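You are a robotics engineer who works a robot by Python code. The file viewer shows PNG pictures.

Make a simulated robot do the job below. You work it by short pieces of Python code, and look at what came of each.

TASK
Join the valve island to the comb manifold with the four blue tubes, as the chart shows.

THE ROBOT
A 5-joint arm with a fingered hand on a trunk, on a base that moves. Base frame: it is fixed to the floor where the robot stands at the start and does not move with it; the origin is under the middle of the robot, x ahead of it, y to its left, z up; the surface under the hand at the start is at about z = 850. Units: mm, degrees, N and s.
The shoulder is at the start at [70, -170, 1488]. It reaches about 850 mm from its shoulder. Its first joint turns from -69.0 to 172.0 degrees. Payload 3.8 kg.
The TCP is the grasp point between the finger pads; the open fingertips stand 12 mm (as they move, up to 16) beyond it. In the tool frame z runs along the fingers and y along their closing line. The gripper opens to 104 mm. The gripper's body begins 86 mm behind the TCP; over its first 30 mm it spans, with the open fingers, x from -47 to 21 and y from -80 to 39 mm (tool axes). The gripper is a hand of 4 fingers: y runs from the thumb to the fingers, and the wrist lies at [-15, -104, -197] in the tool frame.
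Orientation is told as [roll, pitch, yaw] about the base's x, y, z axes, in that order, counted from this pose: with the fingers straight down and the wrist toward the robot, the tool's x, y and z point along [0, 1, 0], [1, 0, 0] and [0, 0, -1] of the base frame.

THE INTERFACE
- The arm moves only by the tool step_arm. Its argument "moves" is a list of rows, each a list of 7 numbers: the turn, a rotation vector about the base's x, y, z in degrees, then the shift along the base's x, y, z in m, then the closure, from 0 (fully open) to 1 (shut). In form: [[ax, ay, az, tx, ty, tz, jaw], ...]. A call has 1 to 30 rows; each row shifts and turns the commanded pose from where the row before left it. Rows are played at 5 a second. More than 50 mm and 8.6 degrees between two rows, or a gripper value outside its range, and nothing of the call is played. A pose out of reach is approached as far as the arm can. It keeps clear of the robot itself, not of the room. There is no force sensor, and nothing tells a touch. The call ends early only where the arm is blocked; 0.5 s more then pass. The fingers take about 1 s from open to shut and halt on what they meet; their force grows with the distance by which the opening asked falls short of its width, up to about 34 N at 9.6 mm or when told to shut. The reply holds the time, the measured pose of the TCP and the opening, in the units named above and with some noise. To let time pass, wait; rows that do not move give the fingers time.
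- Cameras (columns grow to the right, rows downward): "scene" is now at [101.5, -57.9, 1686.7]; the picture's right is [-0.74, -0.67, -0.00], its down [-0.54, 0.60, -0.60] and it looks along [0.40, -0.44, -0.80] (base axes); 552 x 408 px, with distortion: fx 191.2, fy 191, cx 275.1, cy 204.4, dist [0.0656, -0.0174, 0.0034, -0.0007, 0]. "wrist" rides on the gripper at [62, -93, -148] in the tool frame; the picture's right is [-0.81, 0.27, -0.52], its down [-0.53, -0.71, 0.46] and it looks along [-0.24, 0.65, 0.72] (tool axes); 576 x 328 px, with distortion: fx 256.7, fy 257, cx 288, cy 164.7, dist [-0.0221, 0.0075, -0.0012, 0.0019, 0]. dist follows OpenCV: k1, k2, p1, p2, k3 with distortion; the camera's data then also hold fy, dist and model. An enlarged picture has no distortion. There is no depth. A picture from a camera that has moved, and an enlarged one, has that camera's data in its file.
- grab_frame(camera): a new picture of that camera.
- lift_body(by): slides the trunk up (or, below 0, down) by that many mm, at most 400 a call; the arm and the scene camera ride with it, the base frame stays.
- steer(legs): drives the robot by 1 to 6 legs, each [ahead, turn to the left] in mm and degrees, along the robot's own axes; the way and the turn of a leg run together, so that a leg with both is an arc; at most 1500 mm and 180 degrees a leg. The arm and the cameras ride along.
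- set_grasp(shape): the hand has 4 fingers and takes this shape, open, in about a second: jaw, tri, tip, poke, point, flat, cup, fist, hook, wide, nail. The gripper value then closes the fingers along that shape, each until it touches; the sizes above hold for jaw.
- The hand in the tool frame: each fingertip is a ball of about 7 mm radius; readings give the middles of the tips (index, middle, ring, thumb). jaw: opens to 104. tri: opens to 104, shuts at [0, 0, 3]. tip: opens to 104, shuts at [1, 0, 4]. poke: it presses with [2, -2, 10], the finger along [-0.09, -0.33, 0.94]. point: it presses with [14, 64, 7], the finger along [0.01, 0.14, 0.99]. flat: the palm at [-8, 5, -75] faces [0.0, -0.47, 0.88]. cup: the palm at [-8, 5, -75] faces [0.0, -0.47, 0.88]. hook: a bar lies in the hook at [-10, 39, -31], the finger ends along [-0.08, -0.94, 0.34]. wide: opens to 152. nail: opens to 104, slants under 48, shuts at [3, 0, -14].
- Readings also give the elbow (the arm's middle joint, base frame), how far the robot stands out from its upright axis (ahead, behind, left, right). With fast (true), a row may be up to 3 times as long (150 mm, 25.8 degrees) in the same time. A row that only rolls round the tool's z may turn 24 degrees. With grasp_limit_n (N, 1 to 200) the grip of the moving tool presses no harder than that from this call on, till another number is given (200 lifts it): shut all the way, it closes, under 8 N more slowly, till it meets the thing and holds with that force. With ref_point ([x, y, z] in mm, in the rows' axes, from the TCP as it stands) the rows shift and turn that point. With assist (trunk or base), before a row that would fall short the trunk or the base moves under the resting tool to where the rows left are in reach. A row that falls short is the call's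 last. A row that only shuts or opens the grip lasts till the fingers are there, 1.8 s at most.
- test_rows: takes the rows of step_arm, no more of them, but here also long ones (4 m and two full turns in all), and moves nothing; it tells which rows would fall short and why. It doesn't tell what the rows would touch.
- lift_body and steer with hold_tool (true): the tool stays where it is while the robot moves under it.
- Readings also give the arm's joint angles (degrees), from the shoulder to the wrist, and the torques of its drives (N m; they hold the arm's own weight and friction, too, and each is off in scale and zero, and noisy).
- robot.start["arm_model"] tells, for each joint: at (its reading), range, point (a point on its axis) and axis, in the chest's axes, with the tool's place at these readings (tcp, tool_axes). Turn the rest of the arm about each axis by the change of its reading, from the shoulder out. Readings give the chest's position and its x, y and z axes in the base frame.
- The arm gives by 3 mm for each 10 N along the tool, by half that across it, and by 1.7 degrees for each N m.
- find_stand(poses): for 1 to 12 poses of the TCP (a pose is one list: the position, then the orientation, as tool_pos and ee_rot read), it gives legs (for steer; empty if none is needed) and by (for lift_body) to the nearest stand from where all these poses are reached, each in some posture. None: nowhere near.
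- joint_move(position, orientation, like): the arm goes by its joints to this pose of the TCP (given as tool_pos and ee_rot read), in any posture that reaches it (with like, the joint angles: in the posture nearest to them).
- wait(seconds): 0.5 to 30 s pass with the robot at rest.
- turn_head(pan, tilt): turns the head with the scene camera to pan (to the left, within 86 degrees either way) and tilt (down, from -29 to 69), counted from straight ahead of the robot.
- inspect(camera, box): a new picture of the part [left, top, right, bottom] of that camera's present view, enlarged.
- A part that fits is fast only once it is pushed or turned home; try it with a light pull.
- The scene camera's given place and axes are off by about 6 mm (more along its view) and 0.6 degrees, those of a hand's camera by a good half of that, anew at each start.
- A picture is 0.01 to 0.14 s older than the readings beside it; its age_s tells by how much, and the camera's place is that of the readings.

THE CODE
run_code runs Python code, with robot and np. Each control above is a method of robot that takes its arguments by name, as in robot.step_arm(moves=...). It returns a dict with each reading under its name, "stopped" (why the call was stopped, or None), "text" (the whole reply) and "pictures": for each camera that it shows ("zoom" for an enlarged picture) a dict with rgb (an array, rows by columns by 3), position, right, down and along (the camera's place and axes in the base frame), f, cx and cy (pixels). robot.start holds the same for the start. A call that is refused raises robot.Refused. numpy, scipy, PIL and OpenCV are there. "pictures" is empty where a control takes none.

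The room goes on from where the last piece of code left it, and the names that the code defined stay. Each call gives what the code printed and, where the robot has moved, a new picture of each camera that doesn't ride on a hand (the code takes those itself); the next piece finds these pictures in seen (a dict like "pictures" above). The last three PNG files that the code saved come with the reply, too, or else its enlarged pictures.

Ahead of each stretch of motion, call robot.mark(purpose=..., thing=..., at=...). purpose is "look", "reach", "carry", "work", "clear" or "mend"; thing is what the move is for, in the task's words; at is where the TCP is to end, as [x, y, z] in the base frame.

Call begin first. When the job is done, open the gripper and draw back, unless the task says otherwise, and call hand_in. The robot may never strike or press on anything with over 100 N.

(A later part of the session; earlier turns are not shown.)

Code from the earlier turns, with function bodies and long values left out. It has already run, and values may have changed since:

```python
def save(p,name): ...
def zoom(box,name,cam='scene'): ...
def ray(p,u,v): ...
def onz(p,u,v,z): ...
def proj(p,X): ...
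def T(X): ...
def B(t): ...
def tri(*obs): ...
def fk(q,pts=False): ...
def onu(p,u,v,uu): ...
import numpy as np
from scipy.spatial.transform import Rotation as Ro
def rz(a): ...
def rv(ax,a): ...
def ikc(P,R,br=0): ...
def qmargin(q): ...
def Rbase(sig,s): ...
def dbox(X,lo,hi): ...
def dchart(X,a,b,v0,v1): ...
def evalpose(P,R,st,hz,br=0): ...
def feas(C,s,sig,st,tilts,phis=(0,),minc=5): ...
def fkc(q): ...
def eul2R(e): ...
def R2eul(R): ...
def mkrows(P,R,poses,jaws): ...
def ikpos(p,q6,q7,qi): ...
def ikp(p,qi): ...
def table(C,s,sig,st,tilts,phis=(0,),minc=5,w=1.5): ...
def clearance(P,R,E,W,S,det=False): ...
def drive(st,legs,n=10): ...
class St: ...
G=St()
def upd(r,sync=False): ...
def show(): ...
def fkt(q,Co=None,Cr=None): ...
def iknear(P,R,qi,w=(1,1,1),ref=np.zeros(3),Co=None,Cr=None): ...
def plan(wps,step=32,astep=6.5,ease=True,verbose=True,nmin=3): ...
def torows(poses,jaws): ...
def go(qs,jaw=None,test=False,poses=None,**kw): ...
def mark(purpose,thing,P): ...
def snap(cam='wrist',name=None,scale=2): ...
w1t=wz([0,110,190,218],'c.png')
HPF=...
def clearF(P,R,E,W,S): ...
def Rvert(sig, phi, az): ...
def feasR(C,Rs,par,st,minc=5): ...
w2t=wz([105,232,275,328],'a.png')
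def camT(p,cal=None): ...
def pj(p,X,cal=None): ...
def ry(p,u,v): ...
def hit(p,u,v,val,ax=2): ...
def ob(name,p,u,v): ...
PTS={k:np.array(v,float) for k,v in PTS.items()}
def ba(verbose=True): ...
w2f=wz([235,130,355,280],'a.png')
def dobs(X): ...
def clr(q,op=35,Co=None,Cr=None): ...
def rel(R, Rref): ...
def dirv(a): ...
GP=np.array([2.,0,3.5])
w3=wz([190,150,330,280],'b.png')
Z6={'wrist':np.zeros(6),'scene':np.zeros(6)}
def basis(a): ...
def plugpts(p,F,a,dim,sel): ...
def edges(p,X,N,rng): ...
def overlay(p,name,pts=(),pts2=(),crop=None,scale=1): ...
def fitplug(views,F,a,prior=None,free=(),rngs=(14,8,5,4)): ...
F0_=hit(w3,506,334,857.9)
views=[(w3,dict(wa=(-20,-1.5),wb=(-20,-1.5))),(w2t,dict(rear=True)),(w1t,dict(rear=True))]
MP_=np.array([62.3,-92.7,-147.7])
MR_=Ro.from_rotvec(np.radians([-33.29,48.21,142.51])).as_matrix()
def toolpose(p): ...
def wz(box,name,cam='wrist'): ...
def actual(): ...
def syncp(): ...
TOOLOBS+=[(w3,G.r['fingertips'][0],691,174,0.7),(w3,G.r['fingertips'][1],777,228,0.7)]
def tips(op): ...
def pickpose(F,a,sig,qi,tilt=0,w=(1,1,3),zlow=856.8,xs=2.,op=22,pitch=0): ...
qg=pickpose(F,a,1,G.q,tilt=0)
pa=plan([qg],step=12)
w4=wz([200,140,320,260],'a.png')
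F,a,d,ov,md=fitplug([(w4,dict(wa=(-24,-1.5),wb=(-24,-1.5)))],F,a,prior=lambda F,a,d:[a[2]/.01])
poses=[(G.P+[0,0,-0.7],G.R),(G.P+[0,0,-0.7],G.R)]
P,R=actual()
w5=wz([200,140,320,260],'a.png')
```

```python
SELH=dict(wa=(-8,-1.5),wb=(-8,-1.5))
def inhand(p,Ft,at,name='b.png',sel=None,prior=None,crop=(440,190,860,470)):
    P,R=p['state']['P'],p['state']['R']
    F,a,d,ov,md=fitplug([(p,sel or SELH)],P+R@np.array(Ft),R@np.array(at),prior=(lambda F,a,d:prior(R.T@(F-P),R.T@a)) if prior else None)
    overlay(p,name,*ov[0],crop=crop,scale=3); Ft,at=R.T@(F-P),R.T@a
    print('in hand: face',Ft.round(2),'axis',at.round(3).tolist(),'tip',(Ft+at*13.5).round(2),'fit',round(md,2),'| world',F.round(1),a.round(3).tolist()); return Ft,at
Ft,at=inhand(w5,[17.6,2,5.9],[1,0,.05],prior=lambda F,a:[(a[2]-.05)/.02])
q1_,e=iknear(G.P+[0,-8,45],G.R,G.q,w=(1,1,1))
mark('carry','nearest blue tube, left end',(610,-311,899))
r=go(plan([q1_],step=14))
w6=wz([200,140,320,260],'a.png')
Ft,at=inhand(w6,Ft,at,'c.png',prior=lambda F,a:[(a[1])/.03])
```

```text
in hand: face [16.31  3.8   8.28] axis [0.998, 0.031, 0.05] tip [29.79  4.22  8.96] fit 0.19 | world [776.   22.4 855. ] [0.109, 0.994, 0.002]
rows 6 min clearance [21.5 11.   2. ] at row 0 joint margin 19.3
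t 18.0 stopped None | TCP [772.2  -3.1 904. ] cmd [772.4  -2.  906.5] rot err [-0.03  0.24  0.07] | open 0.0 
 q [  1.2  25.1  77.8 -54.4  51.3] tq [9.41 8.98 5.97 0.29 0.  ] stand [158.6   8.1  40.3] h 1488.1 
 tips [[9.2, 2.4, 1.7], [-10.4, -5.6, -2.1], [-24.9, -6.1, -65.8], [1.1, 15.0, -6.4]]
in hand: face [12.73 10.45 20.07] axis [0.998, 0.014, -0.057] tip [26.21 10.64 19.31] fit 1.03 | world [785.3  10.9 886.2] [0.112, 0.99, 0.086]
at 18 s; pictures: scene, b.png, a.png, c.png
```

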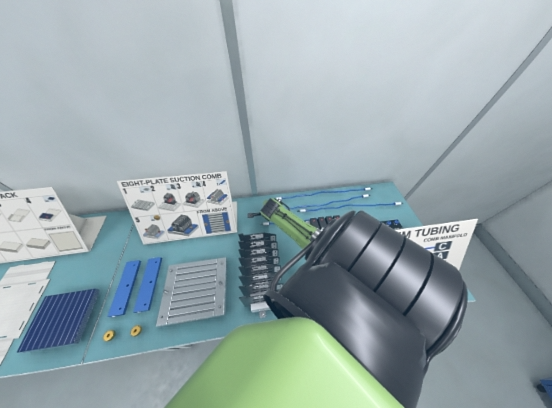

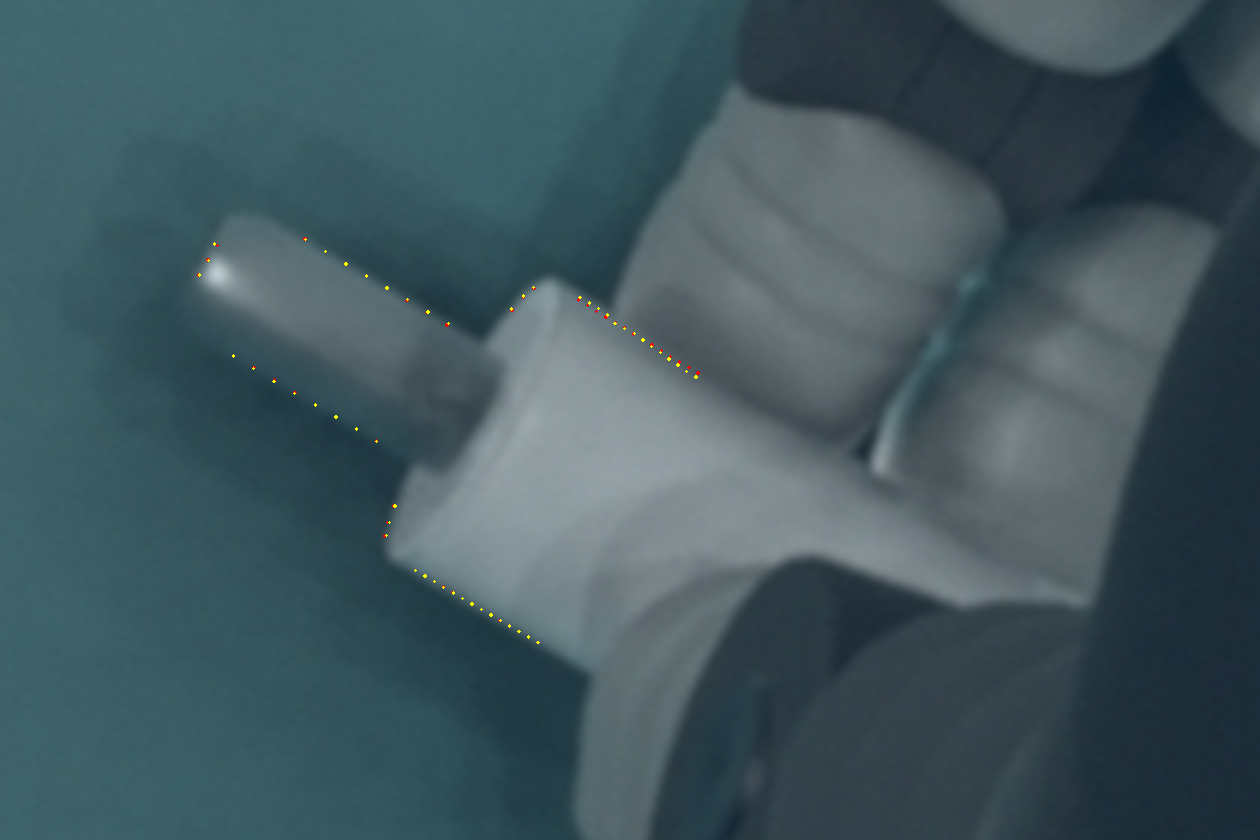

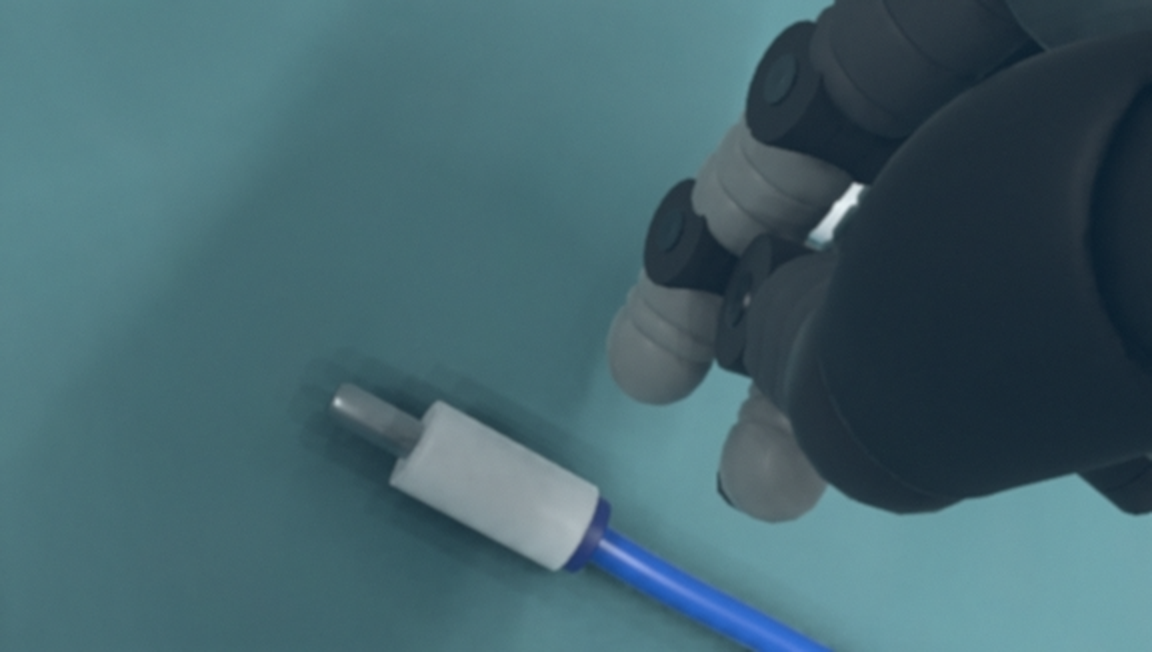

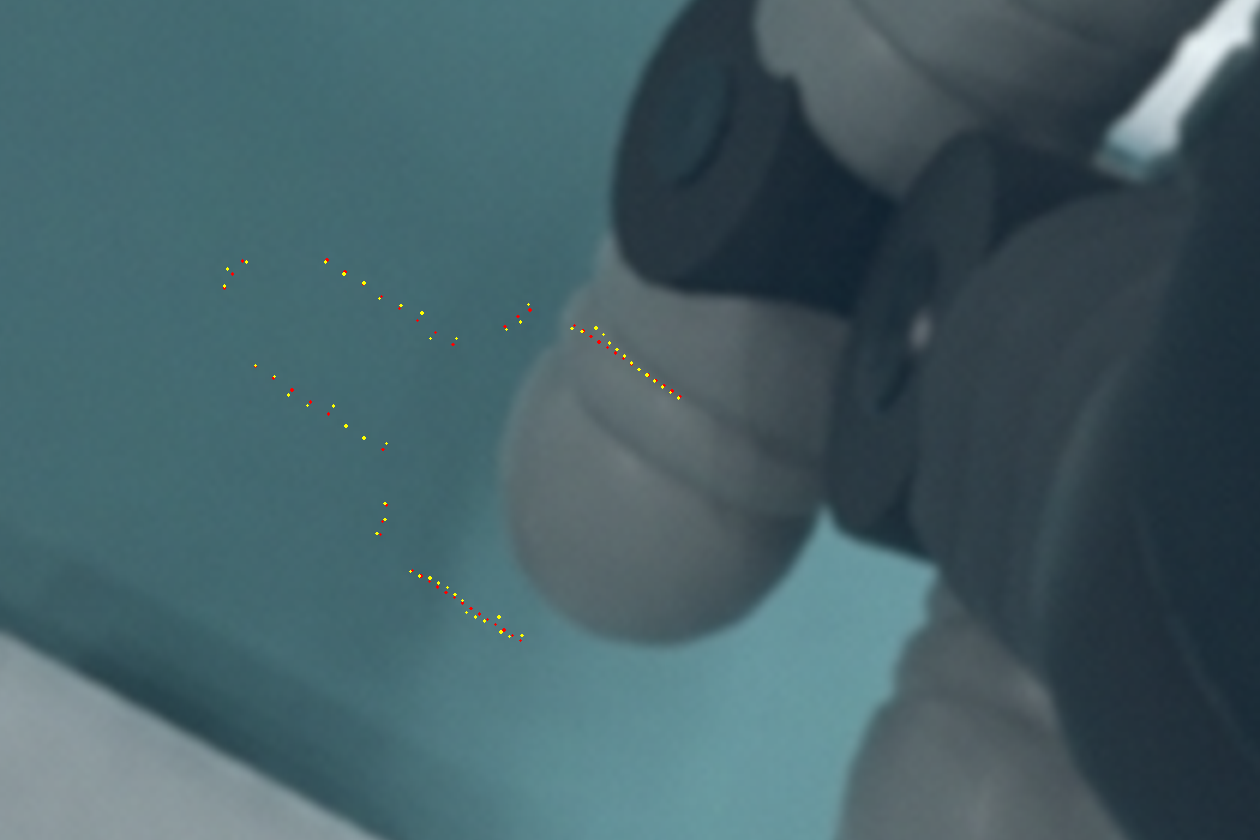

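```python
F,a,d,ov,md=fitplug([(w6,dict(rear=True))],hit(w6,415,443,857.5),dirv(84),prior=lambda F,a,d:[a[2]/.01]); print(F,a,md)
print('w5 tips proj',[pj(w5,w5['state']['P']+w5['state']['R']@t).round(0) for t in w5['tips']])
print('w6 tips proj',[pj(w6,w6['state']['P']+w6['state']['R']@t).round(0) for t in w6['tips']])
print('w4 tips proj',[pj(w4,w4['state']['P']+w4['state']['R']@t).round(0) for t in w4['tips']])
az=np.degrees(np.arctan2(a[1],a[0]))
for dh in (0,-60,-120):
  Co=G.Co+[0,0,dh]
  for yaw in (-30,-20,-10,0,10):
    Rp=Rbase(1,dirv(az+yaw)); q,e=iknear(F-a*14,Rp@rv([1,0,0],-3),qg,w=(3,1,3),ref=GP,Co=Co)
    print(dh,yaw,q.round(0),rel(fkt(q,Co)[1],Rp).round(1),np.round(clr(q,30,Co),0))
s6=wz([225,180,305,260],'a.png','scene')
```

```text
[770.14  24.72 859.77] [0.1 1.  0. ] 0.08494077640865441
w5 tips proj [array([693., 302.]), array([782., 348.]), array([1233.,  358.]), array([691., 439.])]
w6 tips proj [array([659., 347.]), array([778., 462.]), array([1244.,  353.]), array([766., 280.])]
w4 tips proj [array([697., 243.]), array([800., 302.]), array([1162.,  392.]), array([651., 559.])]
0 -30 [  3.  22.  67. -47.  81.] [ 9.5 17.6 -5.4] [10. 11.  2.]
0 -20 [  1.  23.  68. -40.  74.] [ 5.1 18.6 -4.3] [-1. 11.  2.]
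0 -10 [  0.  23.  67. -36.  65.] [ 1.4 16.  -2.6] [-3. 11.  2.]
0 0 [  0.  23.  68. -35.  55.] [-1.1 10.4 -1.2] [-2. 11.  2.]
0 10 [  1.  23.  68. -35.  43.] [-2.5  3.8 -0.3] [-9. 23.  2.]
-60 -30 [ -0.  25.  83. -62.  82.] [ 7.8 15.5 -4.3] [ 9. 11.  2.]
-60 -20 [ -2.  26.  84. -55.  75.] [ 3.9 15.7 -3.2] [ 1. 11.  2.]
-60 -10 [ -3.  26.  84. -51.  67.] [ 0.6 12.8 -1.9] [-2. 11.  2.]
-60 0 [ -3.  26.  84. -50.  56.] [-1.6  7.4 -0.8] [-1. 11.  2.]
-60 10 [ -2.  26.  84. -50.  45.] [-2.8  1.2 -0.1] [-10.  23.   2.]
-120 -30 [ -1.  28.  95. -74.  83.] [ 5.6 14.1 -3.3] [ 4. 10.  2.]
-120 -20 [ -3.  29.  96. -69.  76.] [ 2.1 13.1 -2.2] [ 0. 11.  2.]
-120 -10 [ -4.  29.  96. -66.  67.] [-0.6  9.3 -1.1] [-2. 11.  2.]
-120 0 [ -3.  29.  96. -65.  56.] [-2.3  3.8 -0.3] [-1. 11.  2.]
-120 10 [ -3.  29.  96. -63.  45.] [-3.3 -2.2  0.2] [-12.  23.   2.]
at 18 s; pictures: a.png
```

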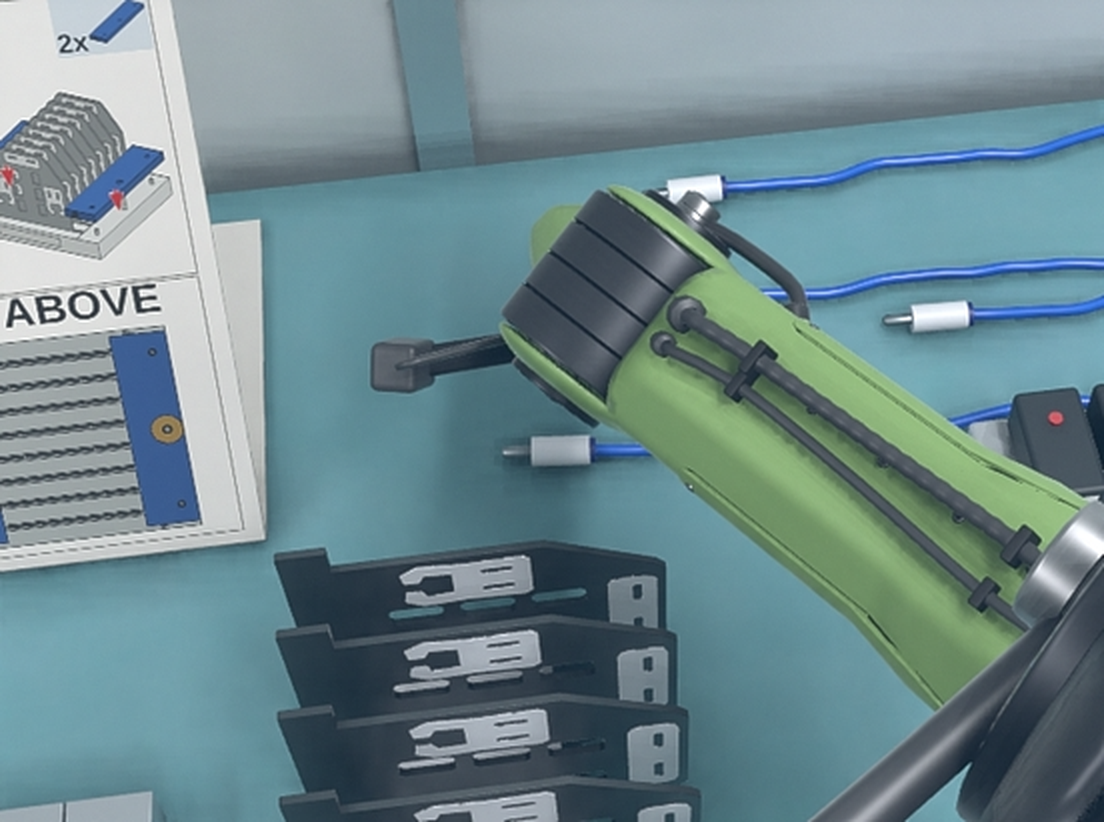

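```python
def dobs(X):
    rack=np.minimum(np.minimum(dbox(X,(395,-28,850),(643,0,985)),dbox(X,(395,0,850),(643,100,1005))),dbox(X,(395,100,850),(643,126,1019)))
    return np.stack([dchart(X,(380,850),(540,1118),-705,-263), dchart(X,(740,850),(890,1118),148,575), rack,
        956-X[...,0], dbox(X,(330,-758,810),(952,2000,850)), dbox(X,(657,-343,850),(717,-173,948)), dbox(X,(648,-615,850),(690,-457,885)),
        dbox(X,(660,-603,850),(683,-475,900)), dbox(X,(400,-500,850),(575,-474,1000))],-1)
F=hit(w6,*pj(w6,F),857.); print(F)
for dh in (0,-40,-80,-110):
    Co=G.Co+[0,0,dh]; q,e=iknear(G.P,G.R,G.q,Co=Co); print(dh,q.round(0),rel(fkt(q,Co)[1],G.R).round(1),np.round(clr(q,30,Co),0))
mark('mend','nearest blue tube, left end',F-a*16+[0,0,3])
qo,e=iknear(F-a*16+[0,0,50],Rbase(1,a),G.q)
r=go(plan([qo],step=8),jaw=[0.9,0.8,0.72,0.71,0.71][:len(plan([qo],step=8,verbose=False))] if len(plan([qo],step=8,verbose=False))==5 else 0.71)
r=robot.lift_body(by=-110,hold_tool=True); upd(r,True); print(r['text'][:300]); show()
G.P,G.R=actual(); print(G.P,rel(G.R,Rbase(1,a)))
```

```text
[771.2  24.2 857. ]
0 [  1.  25.  78. -55.  51.] [ 0.  0. -0.] [51. 23.  2.]
-40 [ -0.  27.  87. -62.  53.] [-1.3 -0.9  0.6] [46. 23.  2.]
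-80 [ -1.  29.  95. -70.  54.] [-2.6 -1.9  1.2] [40. 23.  2.]
-110 [ -1.  31. 101. -76.  55.] [-3.7 -2.7  1.8] [33.  4.  0.]
rows 4 min clearance [46.4 23.   2. ] at row 3 joint margin 21.1
t 19.3 stopped None | TCP [769.4   7.6 906.1] cmd [769.7   8.3 907. ] rot err [-0.05  0.29 -0.18] | open 23.0 
 q [  1.6  24.2  78.1 -54.6  50. ] tq [8.4  8.54 5.92 0.35 0.01] stand [158.7   8.   40.3] h 1488.1 
 tips [[9.9, 21.4, 3.6], [-8.8, 19.8, 4.0], [-24.8, -6.7, -54.6], [0.1, -21.8, 2.7]]
time: 20.3
tool_pos: [708.7, -299.8, 906.2]
ee_rot: [2.0, 2.0, -27.7]
opening: 28.9
shape: tri
fingertips: [[9.4, 22.6, 3.6], [-8.3, 21.9, 3.0], [-24.8, -6.7, -54.6], [-0.1, -23.0, 2.6]]
joint angles: [0.9, 24.8, 0.0, 81.6, 0.0, -57.1, 50.6]
joint torques: [9.56, 8.31, 0.23, 5.73, -0.03, 0.36, -0.03
t 20.3 stopped None | TCP [769.5   7.7 906.2] cmd [769.5   7.7 906.2] rot err [0. 0. 0.] | open 28.9 
 q [  0.9  24.8  81.6 -57.1  50.6] tq [ 9.56  8.31  5.73  0.36 -0.03] stand [157.9   7.5  40.3] h 1473.3 
 tips [[9.4, 22.6, 3.6], [-8.3, 21.9, 3.0], [-24.8, -6.7, -54.6], [-0.1, -23.0, 2.6]]
[770.35   9.6  905.15] [ 2.04  1.94 -1.15]
at 20 s; pictures: scene
```

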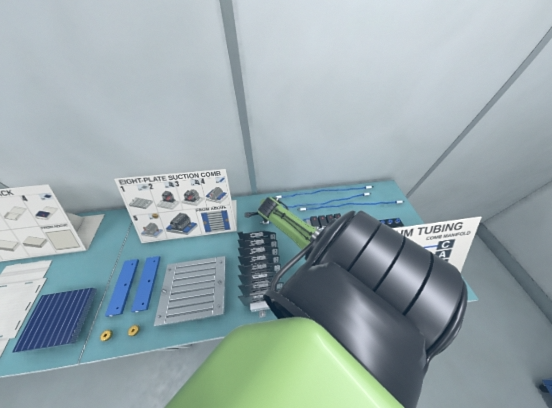

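```python
print([l for l in r['text'].split('\n')][-3:])
def planpick(F,a,sig,h,qi,tilt=-3,zlow=857,w=(2,1,3),pitch=0):
    Co=G.Co.copy(); G.Co=np.array([Co[0],Co[1],h])
    try: q=pickpose(F,a,sig,qi,tilt=tilt,w=w,zlow=zlow,pitch=pitch)
    finally: G.Co=Co
    return q
qg=planpick(F,a,1,1395,G.q,zlow=857)
qh=planpick(F,a,1,1395,G.q,zlow=863)
r=go(plan([qh],step=14))
r=robot.lift_body(by=float(1395-G.Co[2])); upd(r,True); G.P,G.R=actual(); show()
w7=wz([200,140,320,260],'a.png')
F7,a7,d,ov,md=fitplug([(w7,dict(wa=(-24,-1.5),wb=(-24,-1.5)))],F,a,prior=lambda F,a,d:[a[2]/.01]); P,R=w7['state']['P'],w7['state']['R']
print(F7,a7,md,'tool',R.T@(F7-P),R.T@a7,'tip heights',(P+np.array(G.r['fingertips'])@R.T)[:,2],rel(R,Rbase(1,a7)))
```

```text
['chest position: [147.8, -56.1, 1473.3]', 'chest axes: [[0.9574, 0.2886, 0.0], [-0.2886, 0.9574, 0.0002], [0.0001, -0.0002, 1.0]]', 'head pan, tilt: [-48.1, 53.4]']
pick q [ -2.3  27.4  89.9 -59.3  54.9] miss 0.0 tilt,pitch,yaw [-1.3  4.4 -0.4] tip heights [857.7 856.9 857.9] clear [ 9.1 23.   2. ]
pick q [ -2.4  27.7  91.1 -60.5  55. ] miss 0.0 tilt,pitch,yaw [-1.4  4.2 -0.4] tip heights [863.6 862.9 863.8] clear [11.9 23.   2. ]
rows 6 min clearance [45.4 23.   2. ] at row 0 joint margin 21.9
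t 21.7 stopped None | TCP [768.2   6.9 945. ] cmd [769.6   8.  945.1] rot err [-0.06  0.2   0.19] | open 28.9 
 q [ -3.1  27.9  91.6 -60.3  55.1] tq [7.94 9.59 5.97 0.28 0.  ] stand [157.9   7.5  40.3] h 1473.4 
 tips [[9.4, 22.6, 3.6], [-8.3, 21.9, 3.0], [-24.8, -6.7, -54.6], [-0.1, -23.0, 2.6]]
t 23.2 stopped None | TCP [768.1   6.4 866.6] cmd [768.4   6.9 866.7] rot err [0.11 0.2  0.06] | open 28.9 
 q [ -3.1  28.   91.9 -60.7  55.2] tq [ 8.68  8.75  5.7   0.38 -0.02] stand [158.7   8.8  40.3] h 1394.1 
 tips [[9.4, 22.6, 3.6], [-8.3, 21.9, 3.0], [-24.8, -6.7, -54.6], [-0.1, -23.0, 2.6]]
[768.95  24.1  859.11] [ 0.18  0.98 -0.  ] 1.215165828397539 tool [16.6  -1.16  8.7 ] [0.99 0.1  0.07] tip heights [864.33 863.71 919.28 863.49] [-1.51  3.91 -5.68]
at 23 s; pictures: scene, a.png
```

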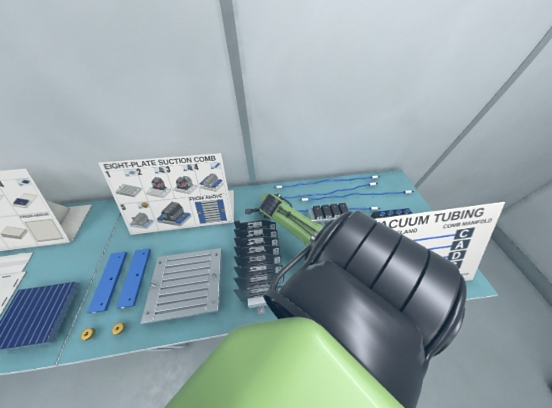

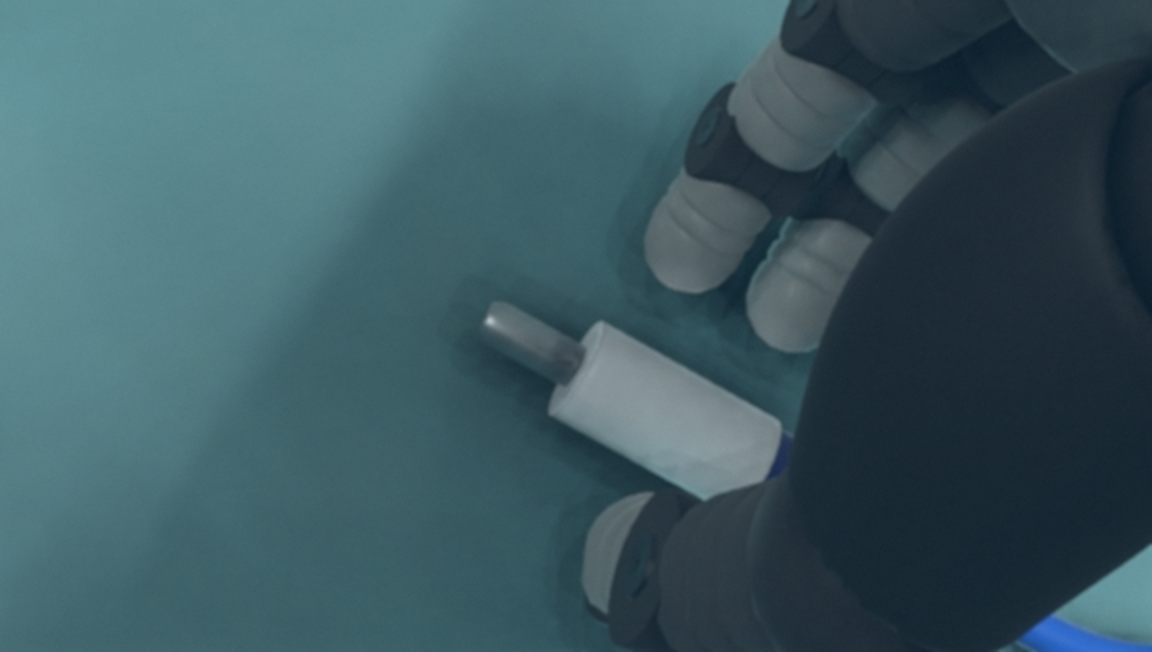

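```python
def ontable(p,uv,az,sel=None,z=857,name=None,crop=None):
    F,a,d,ov,md=fitplug([(p,sel or dict(wa=(-24,-1.5),wb=(-24,-1.5)))],hit(p,*uv,z),dirv(az),prior=lambda F,a,d:[a[2]/.01]); P,R=p['state']['P'],p['state']['R']
    if name: overlay(p,name,*ov[0],crop=crop,scale=2 if crop else 1)
    print('face',F.round(1),'az',np.degrees(np.arctan2(a[1],a[0])).round(1),'fit',round(md,2),'| tool',(R.T@(F-P)).round(1),(R.T@a).round(2),'| at z',hit(p,*pj(p,F),z).round(1)); return F,a
F7,a7=ontable(w7,(576,367),84)
def shift(dP,n=3,jaw=None,w=(1,1,1),**kw):
    dP=np.array(dP,float); qs=[]; q=G.q
    for t in (np.arange(n)+1)/n:
        q,e=iknear(G.P+dP*t,G.R,q,w=w); qs.append(q)
    return go(qs,jaw=jaw,**kw)
r=shift([1,1,-9.5],3); P,R=actual(); print('actual-cmd',P-G.P,'tip heights',(P+np.array(G.r['fingertips'])@R.T)[:,2])
w8=wz([200,140,320,260],'a.png'); F8,a8=ontable(w8,pj(w8,F7),84)
```

```text
face [767.4  24.4 859.4] az 84.5 fit 0.15 | tool [16.8 -2.7  8.4] [1.   0.01 0.07] | at z [768.8  23.7 857. ]
t 24.1 stopped None | TCP [768.5   8.6 862.1] cmd [769.4   7.9 857.2] rot err [ 0.06 -0.07  0.16] | open 29.5 
 q [ -2.5  27.4  90.4 -59.6  54.6] tq [ 4.03  4.44  2.8  -0.04 -0.04] stand [157.9   8.1  40.3] h 1394.0 
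 tips [[9.4, 22.6, 3.6], [-8.3, 21.9, 3.0], [-24.8, -6.7, -54.6], [-1.1, -23.0, 3.4]]
actual-cmd [-0.86  1.2   5.83] tip heights [860.64 859.91 915.47 859.03]
face [768.   24.1 859.7] az 84.5 fit 0.12 | tool [14.6 -1.9  4.4] [1.   0.01 0.07] | at z [769.6  23.4 857. ]
at 24 s; pictures: scene, a.png
```

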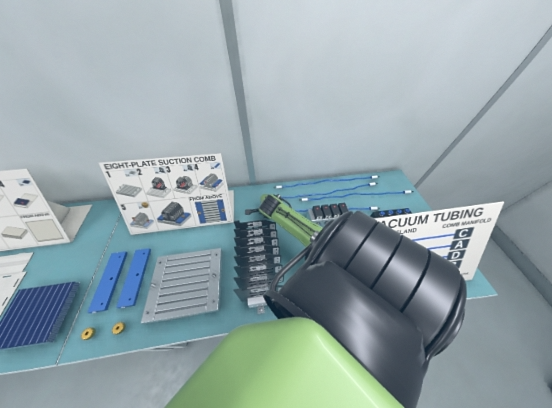

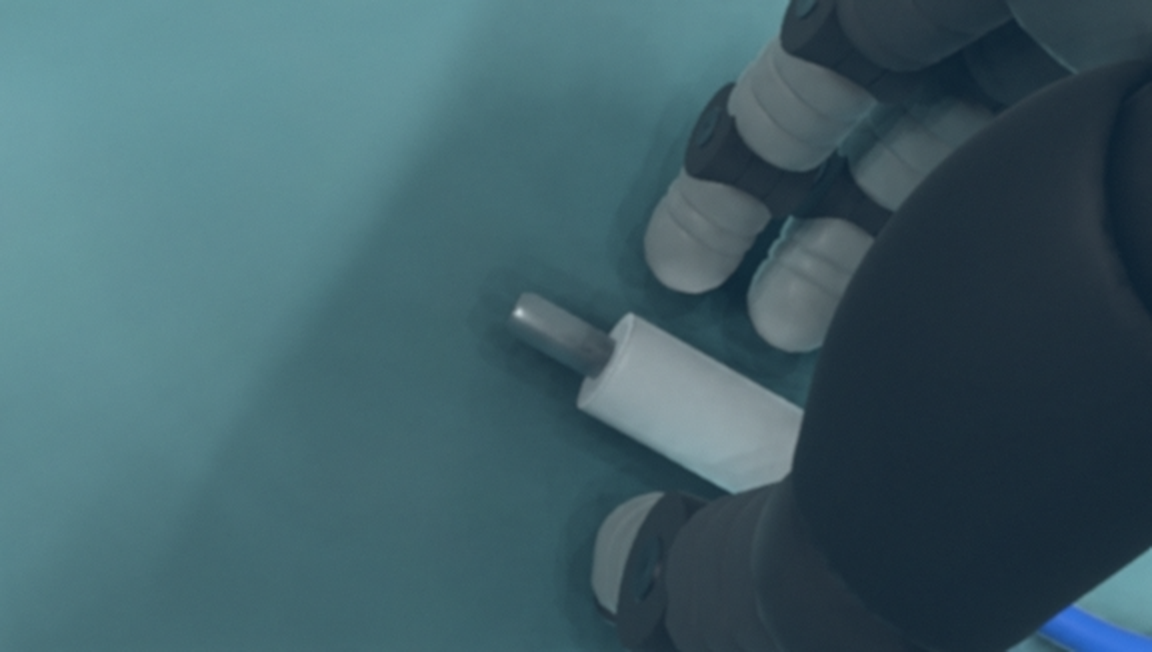

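```python
mark('mend','nearest blue tube, left end',G.P+[0,0,4])
Pn=G.P+[-0.5,-1.5,3.8]
r=go(None,jaw=[0.76,0.8,1.0],poses=[(G.P+[0,-0.5,2],G.R),(Pn,G.R),(Pn,G.R)],grasp_limit_n=12); P,R=actual(); print('actual-cmd',P-G.P,'tip heights',(P+np.array(G.r['fingertips'])@R.T)[:,2])
w9=wz([200,140,320,260],'a.png')
```

```text
t 25.4 stopped None | TCP [767.7   6.9 861.4] cmd [768.9   6.4 861. ] rot err [ 0.05 -0.07 -0.14] | open 16.8 
 q [ -2.9  27.6  90.8 -59.6  54.9] tq [ 5.57  9.69  4.8   0.   -0.03] stand [159.3   7.9  40.3] h 1393.5 
 tips [[8.4, 13.3, 2.6], [-9.4, 14.2, 3.2], [-24.7, -5.8, -64.2], [0.7, -11.5, 1.3]]
actual-cmd [-0.89 -0.09  0.22] tip heights [859.51 857.63 923.31 859.73]
at 25 s; pictures: scene, a.png
```

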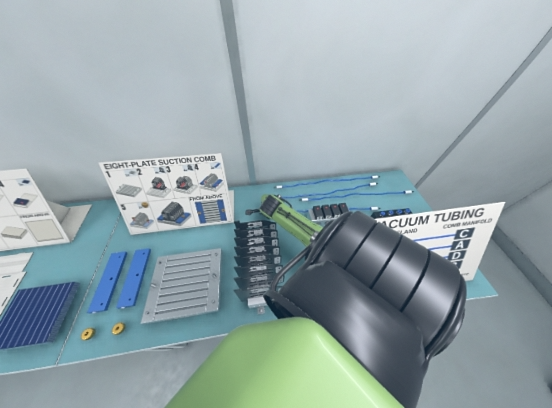

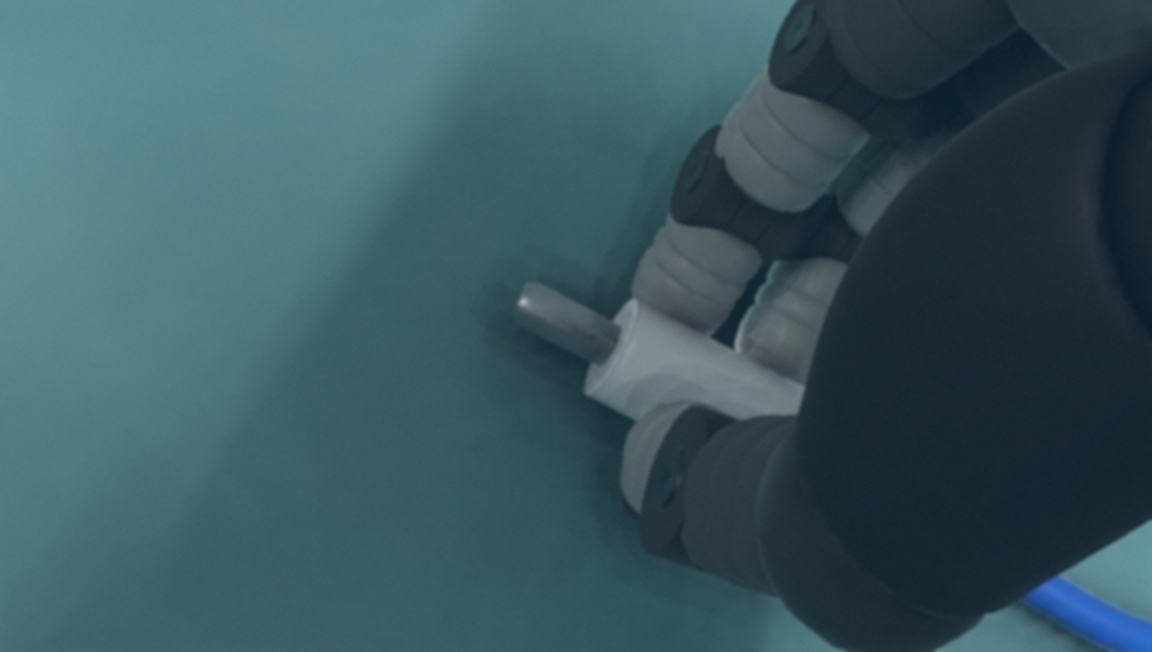

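```python
SELH=dict(wa=(-20,-1.5),wb=(-7,-1.5))
def inhand(p,uv=None,Ft=None,at=(1,0,0.05),name='b.png',sel=None,crop=(440,190,860,470),wy=.7):
    P,R=p['state']['P'],p['state']['R']; tp=p['tips']; ym=((tp[0,1]+tp[1,1])/2+tp[3,1])/2; at=np.array(at,float)
    if uv is not None:
        o,d=ry(p,*uv); o,d=R.T@(o-P),R.T@d; Ft=o+d*(ym-o[1])/d[1]
    def prior(F,a,d):
        F,a=R.T@(F-P),R.T@a; c=F-a*F[0]/a[0]; return [(c[1]-ym)/wy,a[1]/.04]
    F,a,d,ov,md=fitplug([(p,sel or SELH)],P+R@np.array(Ft),R@at,prior=prior)
    overlay(p,name,*ov[0],crop=crop,scale=3); Ft,at=R.T@(F-P),R.T@a
    print('in hand: face',Ft.round(2),'axis',at.round(3).tolist(),'tip',(Ft+at*13.5).round(2),'mid',(Ft-at*Ft[0]/at[0]).round(1),'fit',round(md,2),'| world',F.round(1),a.round(3).tolist()); return Ft,at
Ft,at=inhand(w9,(610,347))
def lift(by):
    r=robot.lift_body(by=float(by)); upd(r,True); G.P,G.R=actual(); show(); return r
mark('carry','nearest blue tube, left end',(610,-311,899))
r=lift(30)
w10=wz([200,140,320,260],'a.png'); Ft,at=inhand(w10,None,Ft,at,'c.png')
```

```text
in hand: face [14.42  0.69  5.09] axis [0.998, -0.035, 0.055] tip [27.89  0.22  5.83] mid [0.  1.2 4.3] fit 0.18 | world [770.1  21.  857.2] [0.051, 0.999, 0.017]
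t 26.4 stopped None | TCP [768.2   5.8 888.2] cmd [768.1   7.4 890. ] rot err [ 0.07 -0.01 -0.18] | open 1.0 
 q [ -3.1  27.7  91.3 -60.1  55. ] tq [ 8.54  8.75  6.31  0.27 -0.03] stand [159.1   7.9  40.3] h 1420.4 
 tips [[8.8, 7.7, 4.5], [-8.2, 6.2, 4.3], [-25.2, -7.1, -58.4], [0.1, -7.5, 1.9]]
in hand: face [16.53 -3.82 -2.49] axis [0.965, -0.18, -0.19] tip [29.56 -6.25 -5.05] mid [ 0.  -0.7  0.8] fit 0.72 | world [765.6  24.  893.6] [-0.105, 0.962, 0.253]
at 26 s; pictures: scene, b.png, a.png, c.png
```

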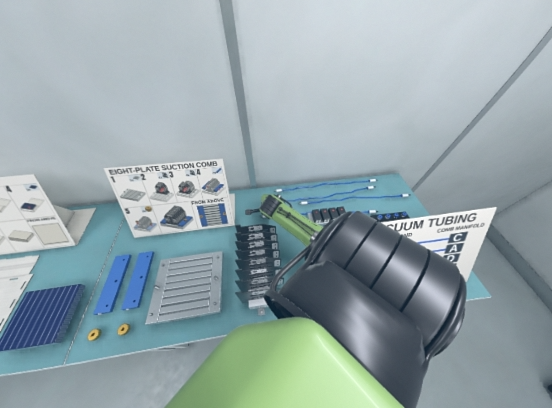

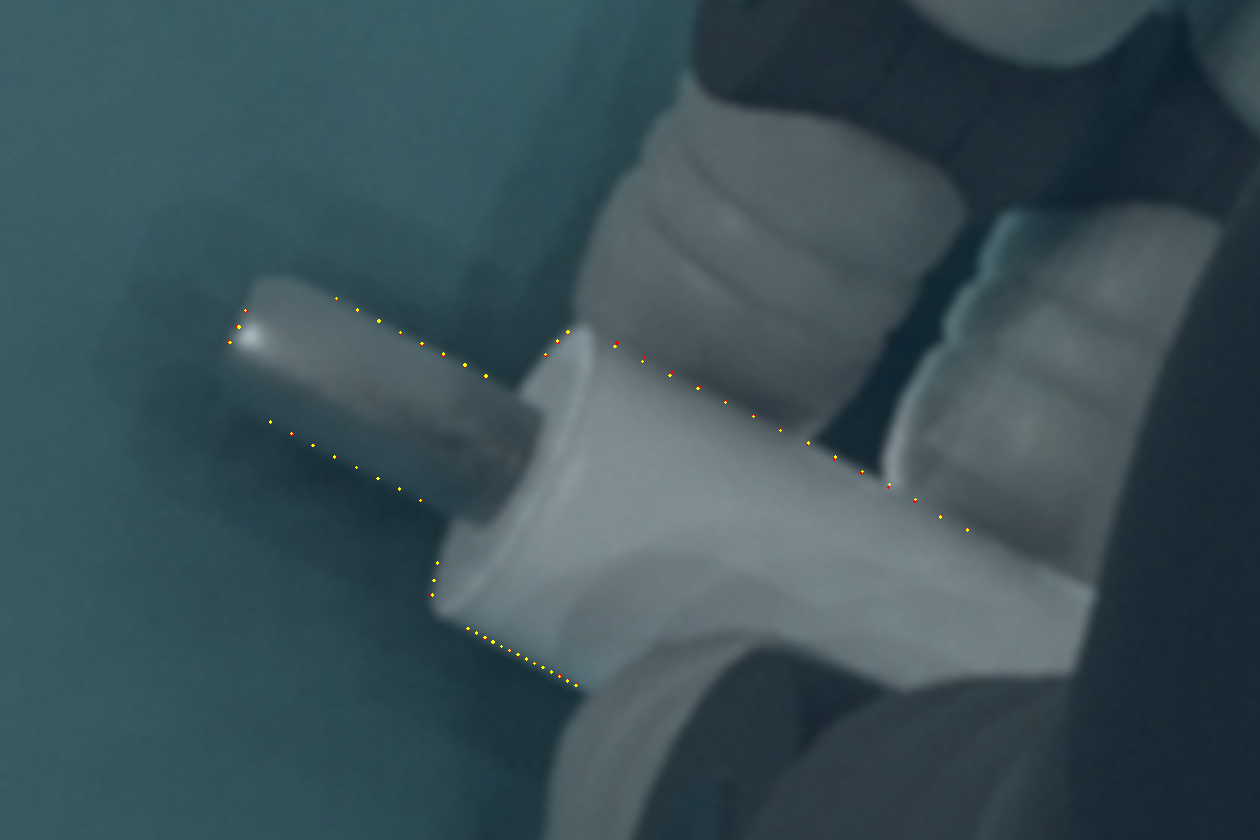

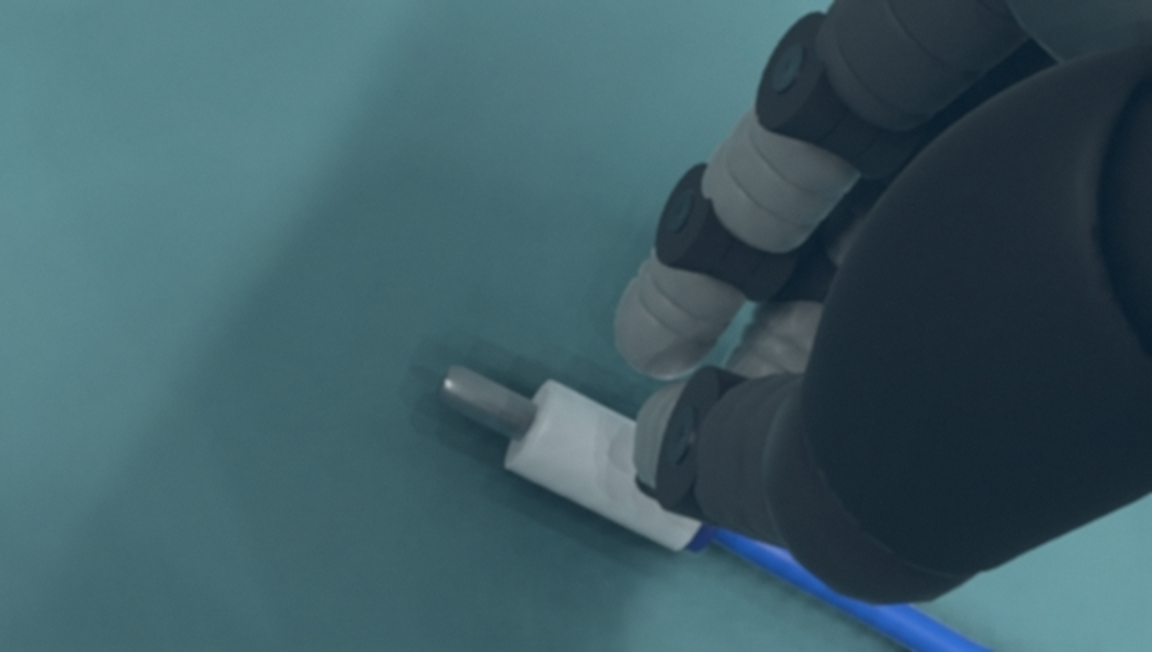

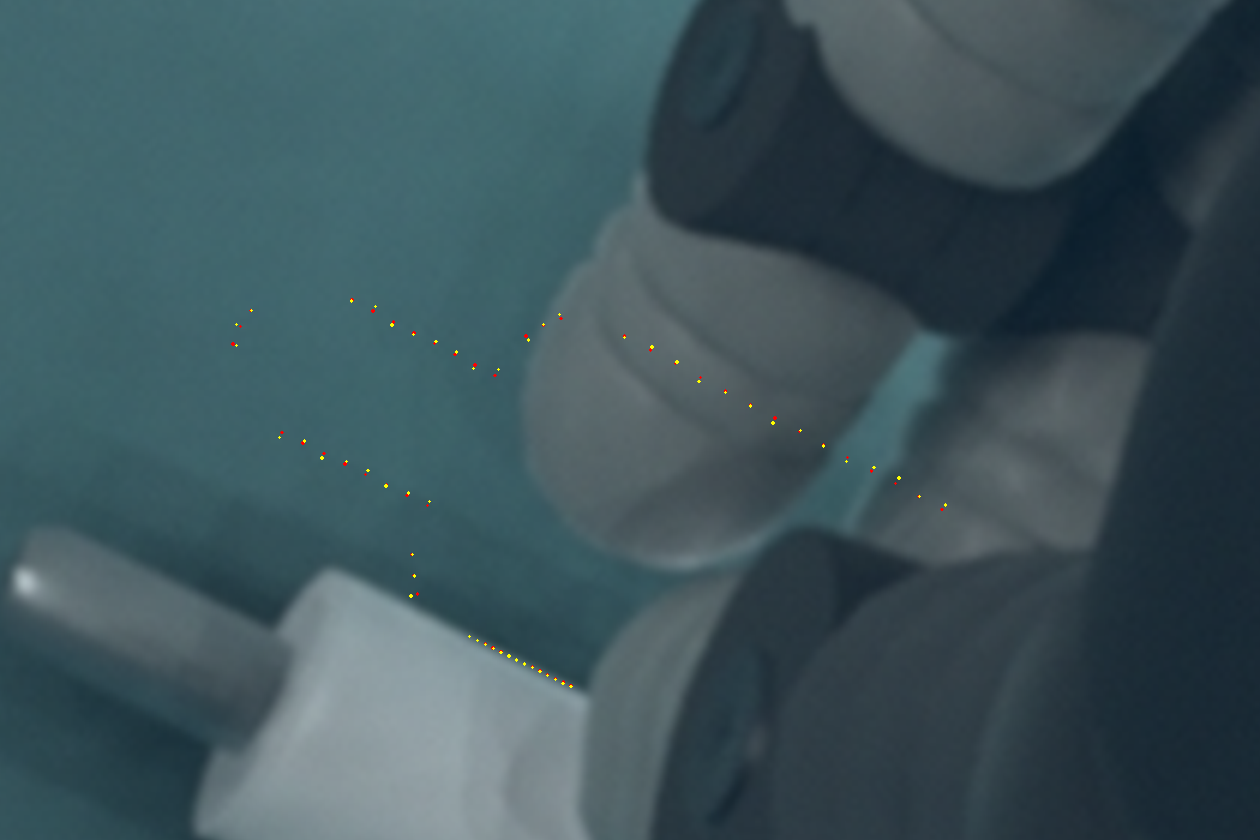

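```python
F,a=ontable(w10,(528,423),84,sel=dict(wa=(-14,-1.5),wb=(-26,-1.5)),z=859.5)
mark('mend','nearest blue tube, left end',G.P)
r=robot.set_grasp(shape='nail'); upd(r); G.jaw=0.; show()
r=go(None,jaw=[0.77],poses=[(G.P,G.R)],grasp_limit_n=6)
w11=wz([200,130,330,270],'a.png'); P,R=actual(); print('tip heights',(P+np.array(G.r['fingertips'])@R.T)[:,2])
print([pj(w11,P+R@t).round(0) for t in w11['tips']])
s11=wz([245,180,305,230],'b.png','scene')
```

```text
face [769.1  23.  859.1] az 86.6 fit 0.06 | tool [13.4 -1.  31.9] [ 1.   -0.03  0.07] | at z [768.9  23.1 859.5]
t 27.3 stopped None | TCP [768.2   6.1 890.1] cmd [768.1   7.4 890. ] rot err [ 0.07 -0.01 -0.08] | open 101.2 
 q [ -3.   27.7  91.3 -60.1  55. ] tq [ 7.89  9.38  5.96  0.32 -0.01] stand [159.1   8.7  40.3] h 1420.4 
 tips [[1.0, 56.2, 3.3], [-8.8, -6.0, -44.3], [-24.7, -8.3, -56.3], [-0.2, -57.9, 2.6]]
t 29.4 stopped None | TCP [768.2   6.  890. ] cmd [768.1   7.4 890. ] rot err [ 0.07 -0.01 -0.08] | open 23.0 
 q [ -3.   27.7  91.3 -60.1  55. ] tq [ 7.88  9.46  6.11  0.32 -0.02] stand [159.2   8.6  40.3] h 1420.4 
 tips [[3.2, 17.1, -13.8], [-9.0, -4.3, -47.3], [-24.7, -8.3, -56.3], [1.6, -19.0, -14.5]]
tip heights [903.66 935.71 943.47 903.44]
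[array([734., 251.]), array([917., 325.]), array([1061.,  390.]), array([679., 459.])]
at 29 s; pictures: scene, a.png, b.png
```

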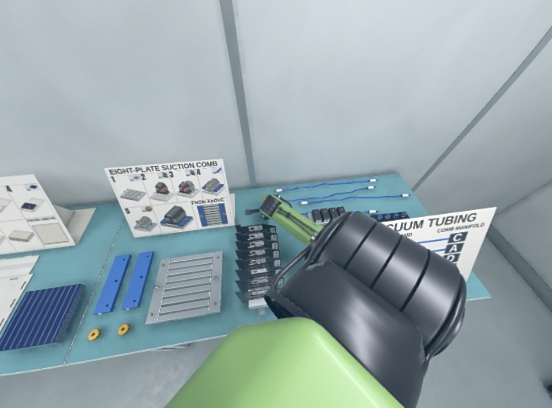

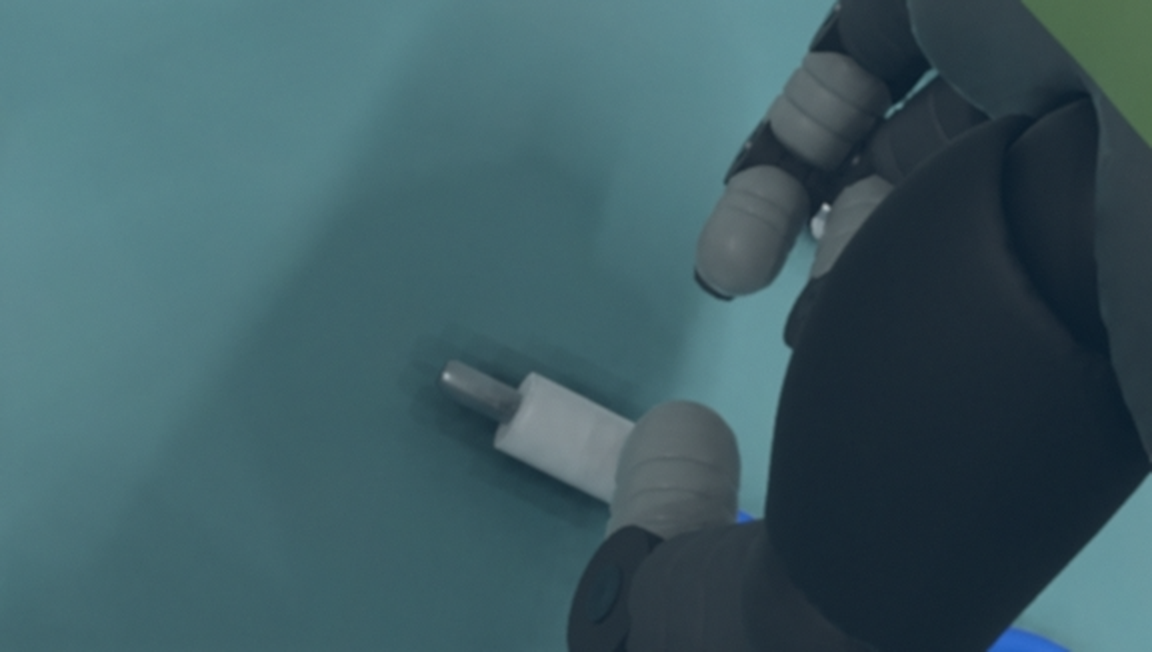

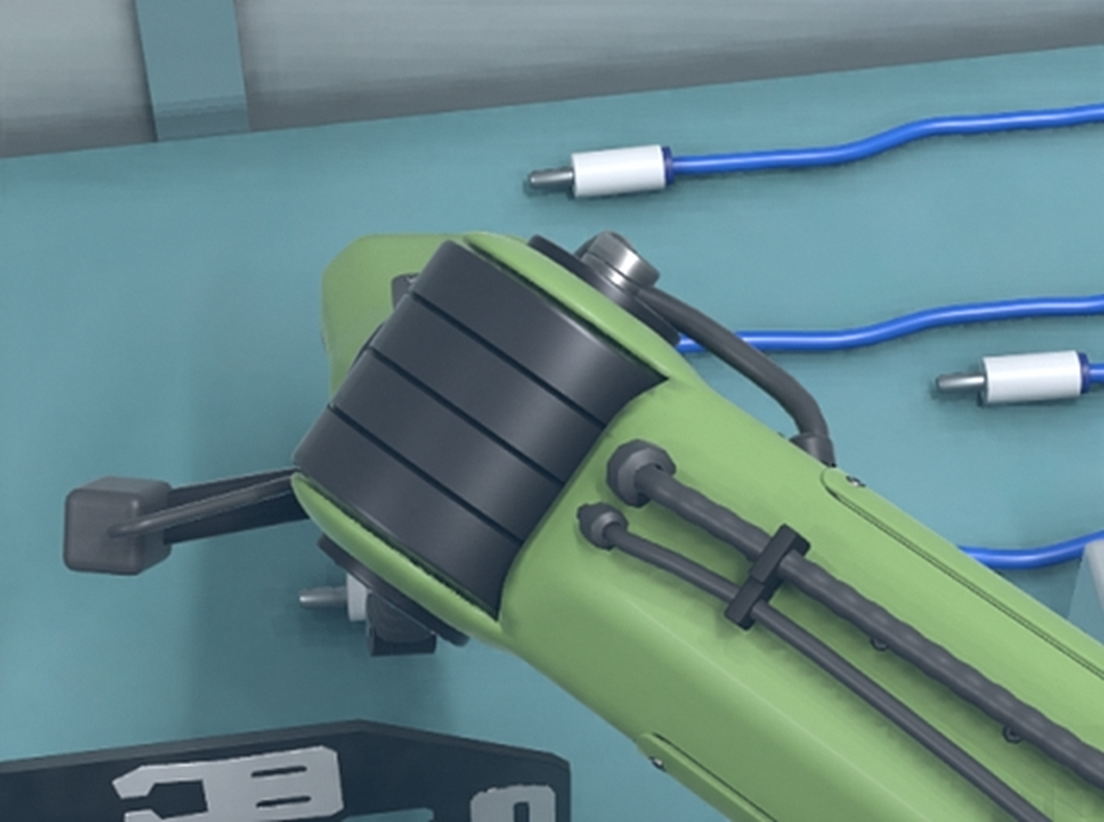

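```python
GN=np.array([2.4,-0.9,-14.1])
def nailpose(F,a,sig,qi,h=None,z=860.,tilt=0,pitch=0,w=(3,0.3,3),back=14.,verbose=True):
    Co=G.Co.copy()
    if h is not None: Co[2]=h
    C=F-a*back; C[2]=z; Rp=Rbase(sig,a); q,e=iknear(C,Rp@rv([1,0,0],tilt)@rv([0,1,0],pitch),qi,w=w,ref=GN,Co=Co)
    if verbose: print('q',q.round(1),'miss',round(e,2),'tilt,pitch,yaw',rel(fkt(q,Co)[1],Rp).round(1),'clear',np.round(clr(q,30,Co),1))
    return q
_clr=clr
def clr(q,op=30,Co=None,Cr=None):
    P,R,E,W,S=fkt(q,Co,Cr); d=clearF(P,R,E,W,S); d[19:23,4]=99
    f=np.array([[3,1,-14],[2,-1,-14.]]); f[:,1]*=op/2+7; df=dobs(P+f@R.T)-8; df[:,4]=99
    d=np.vstack([d,df]); i,j=np.unravel_index(d.argmin(),d.shape); return d.min(),i,j
HPF[19]=[0,-45,-55]; HPF[20]=[2,-34,-26]; HPF[21]=[3,30,-32]; HPF[22]=[-9,-4,-47]
qg=nailpose(F,a,1,G.q,tilt=1,z=860)
mark('mend','nearest blue tube, left end',fkt(qg)[0])
r=go(plan([qg],step=12)); P,R=actual(); print('actual-cmd',P-G.P,'tip heights',(P+np.array(G.r['fingertips'])@R.T)[:,2])
w12=wz([200,130,330,270],'a.png'); F12,a12=ontable(w12,pj(w12,F),86,sel=dict(wa=(-14,-1.5),wb=(-6,-1.5)),z=859.5)
```

```text
Traceback (most recent call last):
  File "code41", line 14, in <module>
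    HPF[19]=[0,-45,-55]; HPF[20]=[2,-34,-26]; HPF[21]=[3,30,-32]; HPF[22]=[-9,-4,-47]
    ~~~^^^^
IndexError: index 19 is out of bounds for axis 0 with size 13
at 29 s; pictures: none, as the robot has not moved
```

```python
HPF[7]=[0,-45,-55]; HPF[8]=[2,-34,-26]; HPF[9]=[3,30,-32]; HPF[10]=[-9,-4,-47]
qg=nailpose(F,a,1,G.q,tilt=1,z=860)
mark('mend','nearest blue tube, left end',fkt(qg)[0])
if clr(qg)[0]>2:
    r=go(plan([qg],step=12)); P,R=actual(); print('actual-cmd',P-G.P,'tip heights',(P+np.array(G.r['fingertips'])@R.T)[:,2])
    w12=wz([200,130,330,270],'a.png'); F12,a12=ontable(w12,pj(w12,F),86,sel=dict(wa=(-14,-1.5),wb=(-6,-1.5)),z=859.5)
```

```text
q [  0.   24.9  80.7 -53.9  50.6] miss 0.0 tilt,pitch,yaw [ 1.   2.8 -0. ] clear [ 5.4 11.   2. ]
rows 7 min clearance [ 5.4 11.   2. ] at row 6 joint margin 21.9
t 31.1 stopped None | TCP [766.    6.3 845.5] cmd [768.8   7.3 845.8] rot err [ 0.19  0.25 -0.27] | open 23.4 
 q [ -0.4  25.   81.2 -54.2  51.2] tq [8.79 8.43 5.9  0.36 0.01] stand [159.2   8.7  40.3] h 1420.4 
 tips [[2.9, 19.0, -13.6], [-8.8, -3.8, -46.7], [-24.7, -8.3, -56.3], [2.7, -20.1, -14.8]]
actual-cmd [-1.13 -0.34 -0.3 ] tip heights [858.79 891.73 900.58 860.86]
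face [770.1  22.6 857.2] az 86.5 fit 0.11 | tool [ 16.4   1.1 -10.9] [ 1.   -0.    0.05] | at z [768.7  23.3 859.5]
at 31 s; pictures: scene, a.png
```

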